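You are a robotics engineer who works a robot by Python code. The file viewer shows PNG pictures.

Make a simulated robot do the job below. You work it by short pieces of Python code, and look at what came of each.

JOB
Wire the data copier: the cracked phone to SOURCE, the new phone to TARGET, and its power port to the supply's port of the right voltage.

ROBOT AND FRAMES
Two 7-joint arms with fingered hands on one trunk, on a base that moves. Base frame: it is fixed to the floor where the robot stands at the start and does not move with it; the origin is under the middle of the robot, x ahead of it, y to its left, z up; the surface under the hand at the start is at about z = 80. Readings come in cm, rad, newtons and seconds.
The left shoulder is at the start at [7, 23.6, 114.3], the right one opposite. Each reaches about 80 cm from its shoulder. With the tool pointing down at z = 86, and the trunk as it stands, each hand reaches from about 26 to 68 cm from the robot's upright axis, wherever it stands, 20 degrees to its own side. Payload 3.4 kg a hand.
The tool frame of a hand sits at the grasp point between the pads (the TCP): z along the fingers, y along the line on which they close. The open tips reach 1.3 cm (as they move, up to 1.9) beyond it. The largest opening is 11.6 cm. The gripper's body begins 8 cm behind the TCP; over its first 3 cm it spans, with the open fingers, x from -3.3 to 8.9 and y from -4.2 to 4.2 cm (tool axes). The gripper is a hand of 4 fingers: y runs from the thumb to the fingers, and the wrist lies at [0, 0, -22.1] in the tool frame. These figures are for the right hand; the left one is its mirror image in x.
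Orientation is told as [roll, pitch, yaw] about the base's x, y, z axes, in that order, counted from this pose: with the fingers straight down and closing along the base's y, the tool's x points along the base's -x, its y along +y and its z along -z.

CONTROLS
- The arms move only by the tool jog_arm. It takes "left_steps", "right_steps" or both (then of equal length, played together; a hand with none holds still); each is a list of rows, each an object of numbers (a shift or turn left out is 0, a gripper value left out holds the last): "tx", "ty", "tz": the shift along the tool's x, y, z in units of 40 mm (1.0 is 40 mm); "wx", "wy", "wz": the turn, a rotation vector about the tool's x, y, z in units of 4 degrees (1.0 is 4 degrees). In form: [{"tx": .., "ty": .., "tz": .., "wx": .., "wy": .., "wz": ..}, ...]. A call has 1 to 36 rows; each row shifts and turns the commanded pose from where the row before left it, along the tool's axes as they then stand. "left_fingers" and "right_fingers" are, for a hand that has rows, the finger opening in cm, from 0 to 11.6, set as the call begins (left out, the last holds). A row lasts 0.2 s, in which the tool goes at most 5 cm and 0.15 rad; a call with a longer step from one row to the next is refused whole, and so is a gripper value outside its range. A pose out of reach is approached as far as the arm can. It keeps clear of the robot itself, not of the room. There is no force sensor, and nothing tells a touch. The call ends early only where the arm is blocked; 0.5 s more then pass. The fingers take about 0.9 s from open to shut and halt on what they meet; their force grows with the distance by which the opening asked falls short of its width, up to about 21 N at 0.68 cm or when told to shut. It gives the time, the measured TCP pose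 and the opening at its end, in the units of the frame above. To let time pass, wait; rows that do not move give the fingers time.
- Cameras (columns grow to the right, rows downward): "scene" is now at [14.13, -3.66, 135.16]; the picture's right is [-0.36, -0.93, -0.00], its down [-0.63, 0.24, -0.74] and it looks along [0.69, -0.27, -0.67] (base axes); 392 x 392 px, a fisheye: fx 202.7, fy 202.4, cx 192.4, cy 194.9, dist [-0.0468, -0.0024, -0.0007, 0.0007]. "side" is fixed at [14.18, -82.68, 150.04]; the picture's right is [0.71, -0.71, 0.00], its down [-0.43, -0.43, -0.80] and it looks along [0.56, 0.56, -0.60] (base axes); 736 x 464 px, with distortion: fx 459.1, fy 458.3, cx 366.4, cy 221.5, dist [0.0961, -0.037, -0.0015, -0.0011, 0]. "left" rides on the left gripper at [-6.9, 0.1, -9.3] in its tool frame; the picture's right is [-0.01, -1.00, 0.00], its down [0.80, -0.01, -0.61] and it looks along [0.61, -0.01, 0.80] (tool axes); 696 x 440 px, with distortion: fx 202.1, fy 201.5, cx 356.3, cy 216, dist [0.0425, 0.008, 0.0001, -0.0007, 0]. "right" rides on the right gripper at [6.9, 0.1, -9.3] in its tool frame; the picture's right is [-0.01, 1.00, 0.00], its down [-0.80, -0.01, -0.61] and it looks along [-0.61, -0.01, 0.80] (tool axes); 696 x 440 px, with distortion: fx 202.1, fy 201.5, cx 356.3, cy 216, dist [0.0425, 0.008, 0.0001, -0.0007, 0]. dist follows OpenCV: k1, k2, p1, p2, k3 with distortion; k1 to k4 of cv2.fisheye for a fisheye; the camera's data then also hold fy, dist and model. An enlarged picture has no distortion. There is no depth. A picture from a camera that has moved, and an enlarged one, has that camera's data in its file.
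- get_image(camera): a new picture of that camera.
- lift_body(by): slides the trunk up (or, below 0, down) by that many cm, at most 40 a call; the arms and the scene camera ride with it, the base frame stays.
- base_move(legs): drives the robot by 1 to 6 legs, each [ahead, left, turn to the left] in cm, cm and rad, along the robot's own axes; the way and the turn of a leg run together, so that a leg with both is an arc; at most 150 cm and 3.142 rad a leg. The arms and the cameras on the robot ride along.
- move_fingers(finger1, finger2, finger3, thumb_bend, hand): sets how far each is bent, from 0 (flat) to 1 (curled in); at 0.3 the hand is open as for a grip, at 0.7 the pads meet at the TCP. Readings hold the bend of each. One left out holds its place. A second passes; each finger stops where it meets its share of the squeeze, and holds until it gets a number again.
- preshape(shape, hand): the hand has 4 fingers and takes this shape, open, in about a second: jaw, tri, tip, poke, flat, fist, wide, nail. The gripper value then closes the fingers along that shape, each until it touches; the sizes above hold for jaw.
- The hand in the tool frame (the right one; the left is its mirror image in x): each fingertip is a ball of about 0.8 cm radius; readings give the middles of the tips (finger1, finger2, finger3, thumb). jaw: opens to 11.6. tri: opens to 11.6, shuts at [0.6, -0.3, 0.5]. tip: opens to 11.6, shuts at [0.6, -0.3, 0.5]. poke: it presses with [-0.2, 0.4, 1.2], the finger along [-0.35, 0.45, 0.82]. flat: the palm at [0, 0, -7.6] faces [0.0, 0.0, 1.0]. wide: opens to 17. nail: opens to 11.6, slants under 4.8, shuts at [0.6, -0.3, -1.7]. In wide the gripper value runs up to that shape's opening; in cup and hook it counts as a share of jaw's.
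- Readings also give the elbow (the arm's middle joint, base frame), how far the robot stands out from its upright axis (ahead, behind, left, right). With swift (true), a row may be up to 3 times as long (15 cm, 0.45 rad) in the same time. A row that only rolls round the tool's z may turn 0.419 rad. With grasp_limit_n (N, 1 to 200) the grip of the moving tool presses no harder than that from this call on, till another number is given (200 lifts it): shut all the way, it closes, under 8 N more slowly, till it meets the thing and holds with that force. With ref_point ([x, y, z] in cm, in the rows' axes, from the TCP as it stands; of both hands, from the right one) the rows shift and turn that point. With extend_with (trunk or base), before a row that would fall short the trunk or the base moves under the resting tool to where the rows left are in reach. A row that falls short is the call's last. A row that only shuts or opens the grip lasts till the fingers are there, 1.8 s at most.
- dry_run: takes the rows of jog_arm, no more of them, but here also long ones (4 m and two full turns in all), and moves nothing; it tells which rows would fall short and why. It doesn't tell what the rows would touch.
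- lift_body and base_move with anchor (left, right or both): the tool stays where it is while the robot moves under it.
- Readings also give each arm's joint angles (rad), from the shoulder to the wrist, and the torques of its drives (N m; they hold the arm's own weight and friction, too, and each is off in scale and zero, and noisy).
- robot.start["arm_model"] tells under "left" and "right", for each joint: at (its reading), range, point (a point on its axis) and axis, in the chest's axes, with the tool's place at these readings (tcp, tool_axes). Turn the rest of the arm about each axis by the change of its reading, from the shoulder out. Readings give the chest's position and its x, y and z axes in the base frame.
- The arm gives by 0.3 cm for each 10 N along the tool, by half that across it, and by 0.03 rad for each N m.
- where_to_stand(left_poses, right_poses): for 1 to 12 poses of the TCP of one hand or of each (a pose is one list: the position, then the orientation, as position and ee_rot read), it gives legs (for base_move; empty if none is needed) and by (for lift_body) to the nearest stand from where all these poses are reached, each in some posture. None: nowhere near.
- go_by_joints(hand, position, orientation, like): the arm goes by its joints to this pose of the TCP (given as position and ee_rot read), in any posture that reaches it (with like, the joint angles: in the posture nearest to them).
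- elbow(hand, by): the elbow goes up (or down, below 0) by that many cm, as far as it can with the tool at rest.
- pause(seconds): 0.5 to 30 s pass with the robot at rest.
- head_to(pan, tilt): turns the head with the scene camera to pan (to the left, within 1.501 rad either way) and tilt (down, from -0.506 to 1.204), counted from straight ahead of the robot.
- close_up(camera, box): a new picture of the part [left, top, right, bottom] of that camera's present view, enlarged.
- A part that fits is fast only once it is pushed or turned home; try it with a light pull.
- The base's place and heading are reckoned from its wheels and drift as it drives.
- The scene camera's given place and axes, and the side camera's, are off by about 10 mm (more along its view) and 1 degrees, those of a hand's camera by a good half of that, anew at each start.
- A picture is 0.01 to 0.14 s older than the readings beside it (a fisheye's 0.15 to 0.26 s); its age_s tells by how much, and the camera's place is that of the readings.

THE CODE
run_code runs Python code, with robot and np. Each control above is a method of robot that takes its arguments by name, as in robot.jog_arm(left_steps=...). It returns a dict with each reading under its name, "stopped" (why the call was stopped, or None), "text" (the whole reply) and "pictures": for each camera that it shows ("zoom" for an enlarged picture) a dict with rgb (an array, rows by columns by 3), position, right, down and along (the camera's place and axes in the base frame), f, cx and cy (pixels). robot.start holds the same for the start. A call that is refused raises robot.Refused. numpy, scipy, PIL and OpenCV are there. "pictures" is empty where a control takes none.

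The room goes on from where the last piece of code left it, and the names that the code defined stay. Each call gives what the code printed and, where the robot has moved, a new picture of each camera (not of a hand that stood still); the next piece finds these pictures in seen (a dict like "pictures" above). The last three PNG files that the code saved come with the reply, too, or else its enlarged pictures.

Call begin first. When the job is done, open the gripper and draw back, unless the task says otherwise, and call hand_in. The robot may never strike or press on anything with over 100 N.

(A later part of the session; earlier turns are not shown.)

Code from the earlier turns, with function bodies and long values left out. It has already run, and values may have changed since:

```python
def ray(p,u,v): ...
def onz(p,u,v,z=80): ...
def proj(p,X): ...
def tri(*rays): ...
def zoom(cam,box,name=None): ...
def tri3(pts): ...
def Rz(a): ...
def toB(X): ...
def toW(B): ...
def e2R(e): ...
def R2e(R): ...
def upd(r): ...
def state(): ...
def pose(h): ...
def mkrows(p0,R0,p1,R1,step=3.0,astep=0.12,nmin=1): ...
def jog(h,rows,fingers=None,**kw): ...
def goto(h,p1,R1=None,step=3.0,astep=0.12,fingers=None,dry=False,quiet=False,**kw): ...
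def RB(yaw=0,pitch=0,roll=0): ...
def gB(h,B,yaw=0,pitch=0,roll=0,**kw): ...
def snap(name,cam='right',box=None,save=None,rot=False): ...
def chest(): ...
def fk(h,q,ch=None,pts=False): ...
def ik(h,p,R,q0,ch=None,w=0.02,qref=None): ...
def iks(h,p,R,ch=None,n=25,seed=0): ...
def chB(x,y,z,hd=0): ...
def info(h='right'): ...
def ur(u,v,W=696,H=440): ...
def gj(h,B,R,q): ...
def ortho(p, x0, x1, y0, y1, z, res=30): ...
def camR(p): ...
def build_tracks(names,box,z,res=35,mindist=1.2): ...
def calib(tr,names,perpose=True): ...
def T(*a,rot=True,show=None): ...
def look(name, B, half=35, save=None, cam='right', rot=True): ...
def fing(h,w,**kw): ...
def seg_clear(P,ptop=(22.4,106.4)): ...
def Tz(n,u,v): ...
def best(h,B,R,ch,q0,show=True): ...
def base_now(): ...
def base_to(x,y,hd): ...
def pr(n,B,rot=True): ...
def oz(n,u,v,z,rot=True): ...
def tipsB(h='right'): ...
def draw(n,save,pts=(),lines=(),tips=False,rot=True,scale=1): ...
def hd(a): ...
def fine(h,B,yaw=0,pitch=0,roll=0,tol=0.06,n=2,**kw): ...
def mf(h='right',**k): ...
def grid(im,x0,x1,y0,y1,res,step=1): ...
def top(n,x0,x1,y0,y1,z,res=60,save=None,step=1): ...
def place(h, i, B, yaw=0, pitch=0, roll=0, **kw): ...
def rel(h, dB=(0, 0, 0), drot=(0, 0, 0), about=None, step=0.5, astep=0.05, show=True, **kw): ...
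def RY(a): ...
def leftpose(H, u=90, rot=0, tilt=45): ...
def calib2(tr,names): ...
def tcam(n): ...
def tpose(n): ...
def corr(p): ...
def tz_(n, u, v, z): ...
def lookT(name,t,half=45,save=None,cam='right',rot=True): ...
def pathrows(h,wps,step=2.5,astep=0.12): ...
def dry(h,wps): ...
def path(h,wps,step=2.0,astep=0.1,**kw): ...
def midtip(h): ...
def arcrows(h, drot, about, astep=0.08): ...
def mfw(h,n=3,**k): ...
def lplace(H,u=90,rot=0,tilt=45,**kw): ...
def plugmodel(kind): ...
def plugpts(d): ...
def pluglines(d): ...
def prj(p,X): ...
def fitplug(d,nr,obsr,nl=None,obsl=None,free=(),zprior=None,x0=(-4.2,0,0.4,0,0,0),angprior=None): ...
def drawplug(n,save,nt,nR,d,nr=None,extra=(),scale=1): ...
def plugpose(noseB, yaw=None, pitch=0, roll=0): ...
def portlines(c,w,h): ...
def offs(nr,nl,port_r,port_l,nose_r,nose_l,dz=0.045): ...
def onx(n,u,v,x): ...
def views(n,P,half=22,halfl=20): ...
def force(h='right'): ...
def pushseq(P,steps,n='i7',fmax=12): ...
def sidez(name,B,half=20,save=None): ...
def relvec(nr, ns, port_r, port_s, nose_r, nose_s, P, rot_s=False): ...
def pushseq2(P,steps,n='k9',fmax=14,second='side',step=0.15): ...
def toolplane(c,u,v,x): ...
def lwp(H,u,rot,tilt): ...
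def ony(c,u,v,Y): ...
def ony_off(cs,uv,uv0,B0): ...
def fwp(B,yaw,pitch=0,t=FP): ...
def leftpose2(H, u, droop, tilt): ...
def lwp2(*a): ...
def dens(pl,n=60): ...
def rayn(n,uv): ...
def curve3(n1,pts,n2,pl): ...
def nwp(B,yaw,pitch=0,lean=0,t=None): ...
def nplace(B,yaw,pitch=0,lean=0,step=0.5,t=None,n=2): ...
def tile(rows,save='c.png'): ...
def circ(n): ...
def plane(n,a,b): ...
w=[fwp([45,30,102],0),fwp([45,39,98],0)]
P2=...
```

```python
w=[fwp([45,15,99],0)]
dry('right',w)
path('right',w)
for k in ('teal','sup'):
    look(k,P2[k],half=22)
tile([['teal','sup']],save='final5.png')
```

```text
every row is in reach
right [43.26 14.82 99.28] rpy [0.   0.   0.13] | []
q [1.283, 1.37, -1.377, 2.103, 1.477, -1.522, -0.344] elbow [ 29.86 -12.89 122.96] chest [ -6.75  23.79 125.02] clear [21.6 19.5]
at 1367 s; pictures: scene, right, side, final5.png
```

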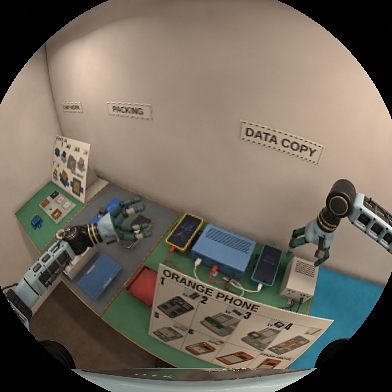

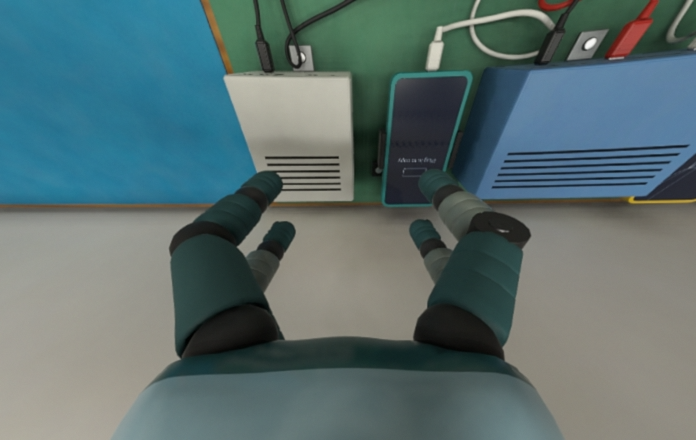

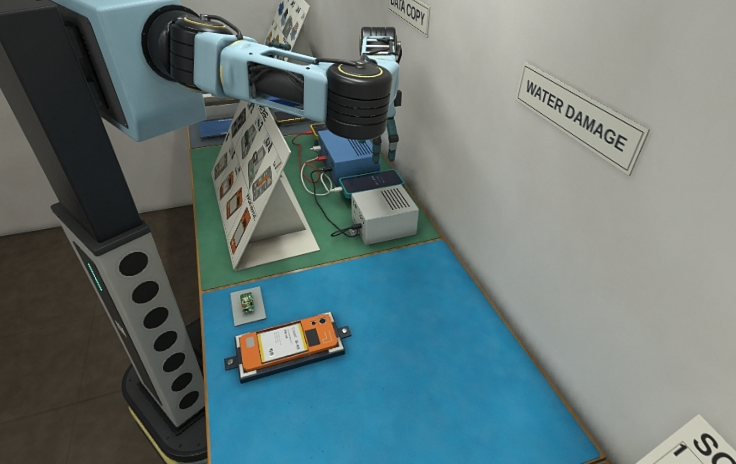

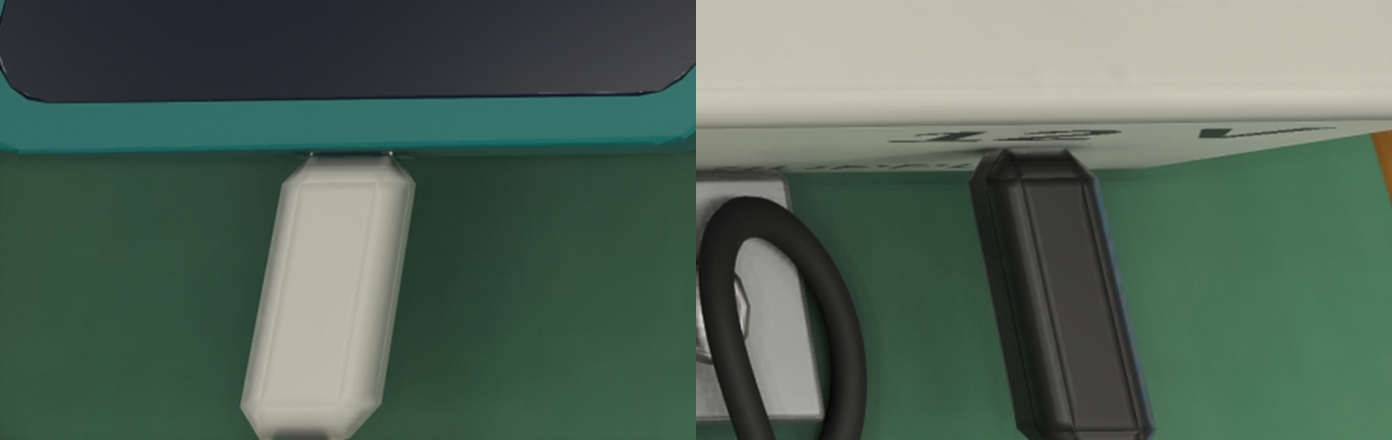

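```python
w=[fwp([41,20,104],0),fwp([39,24,108],0)]
dry('right',w)
path('right',w)
robot.pause(seconds=3)
look('a3',(34,31,83),half=200)
tile([['a3']],save='final6.png')
```

```text
every row is in reach
right [ 36.97  24.05 108.49] rpy [-0.06  0.    0.13] | []
q [1.471, 1.061, -1.274, 2.173, 1.648, -1.772, 0.04] elbow [ 35.05  -6.05 124.24] chest [ -6.68  23.86 125.12] clear [23.8 18.9]
at 1373 s; pictures: scene, right, side, final6.png
```

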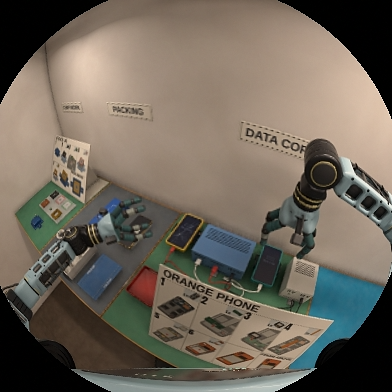

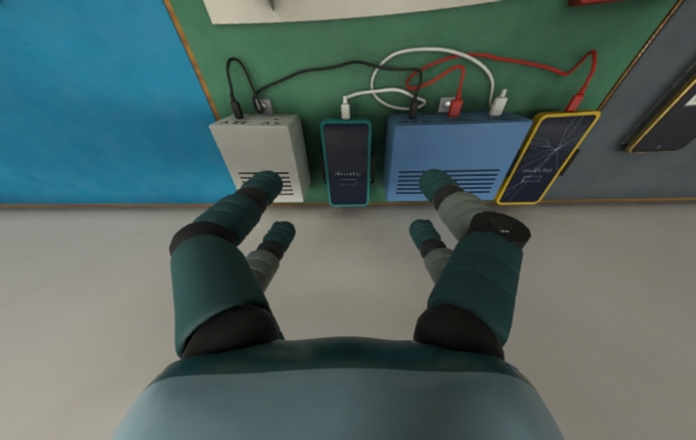

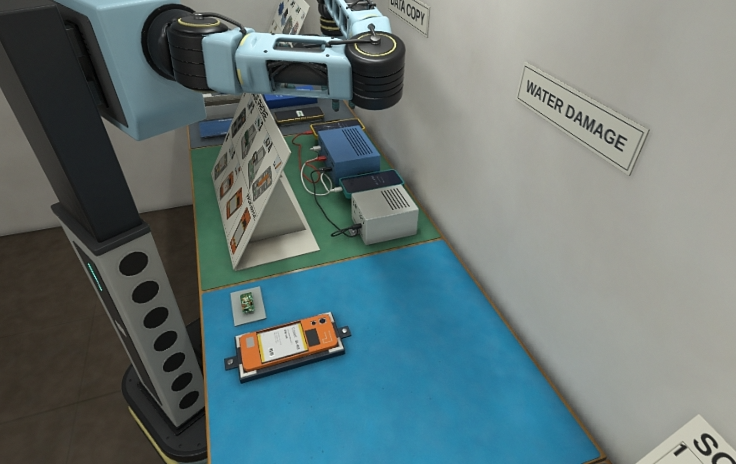

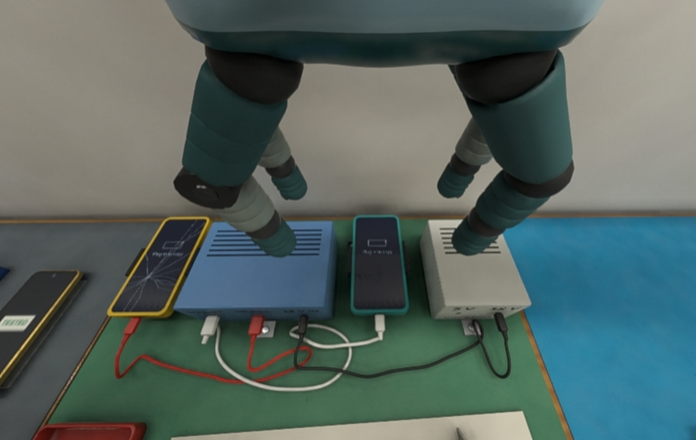

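Request:
hand_in()

```text
Handed in.
```

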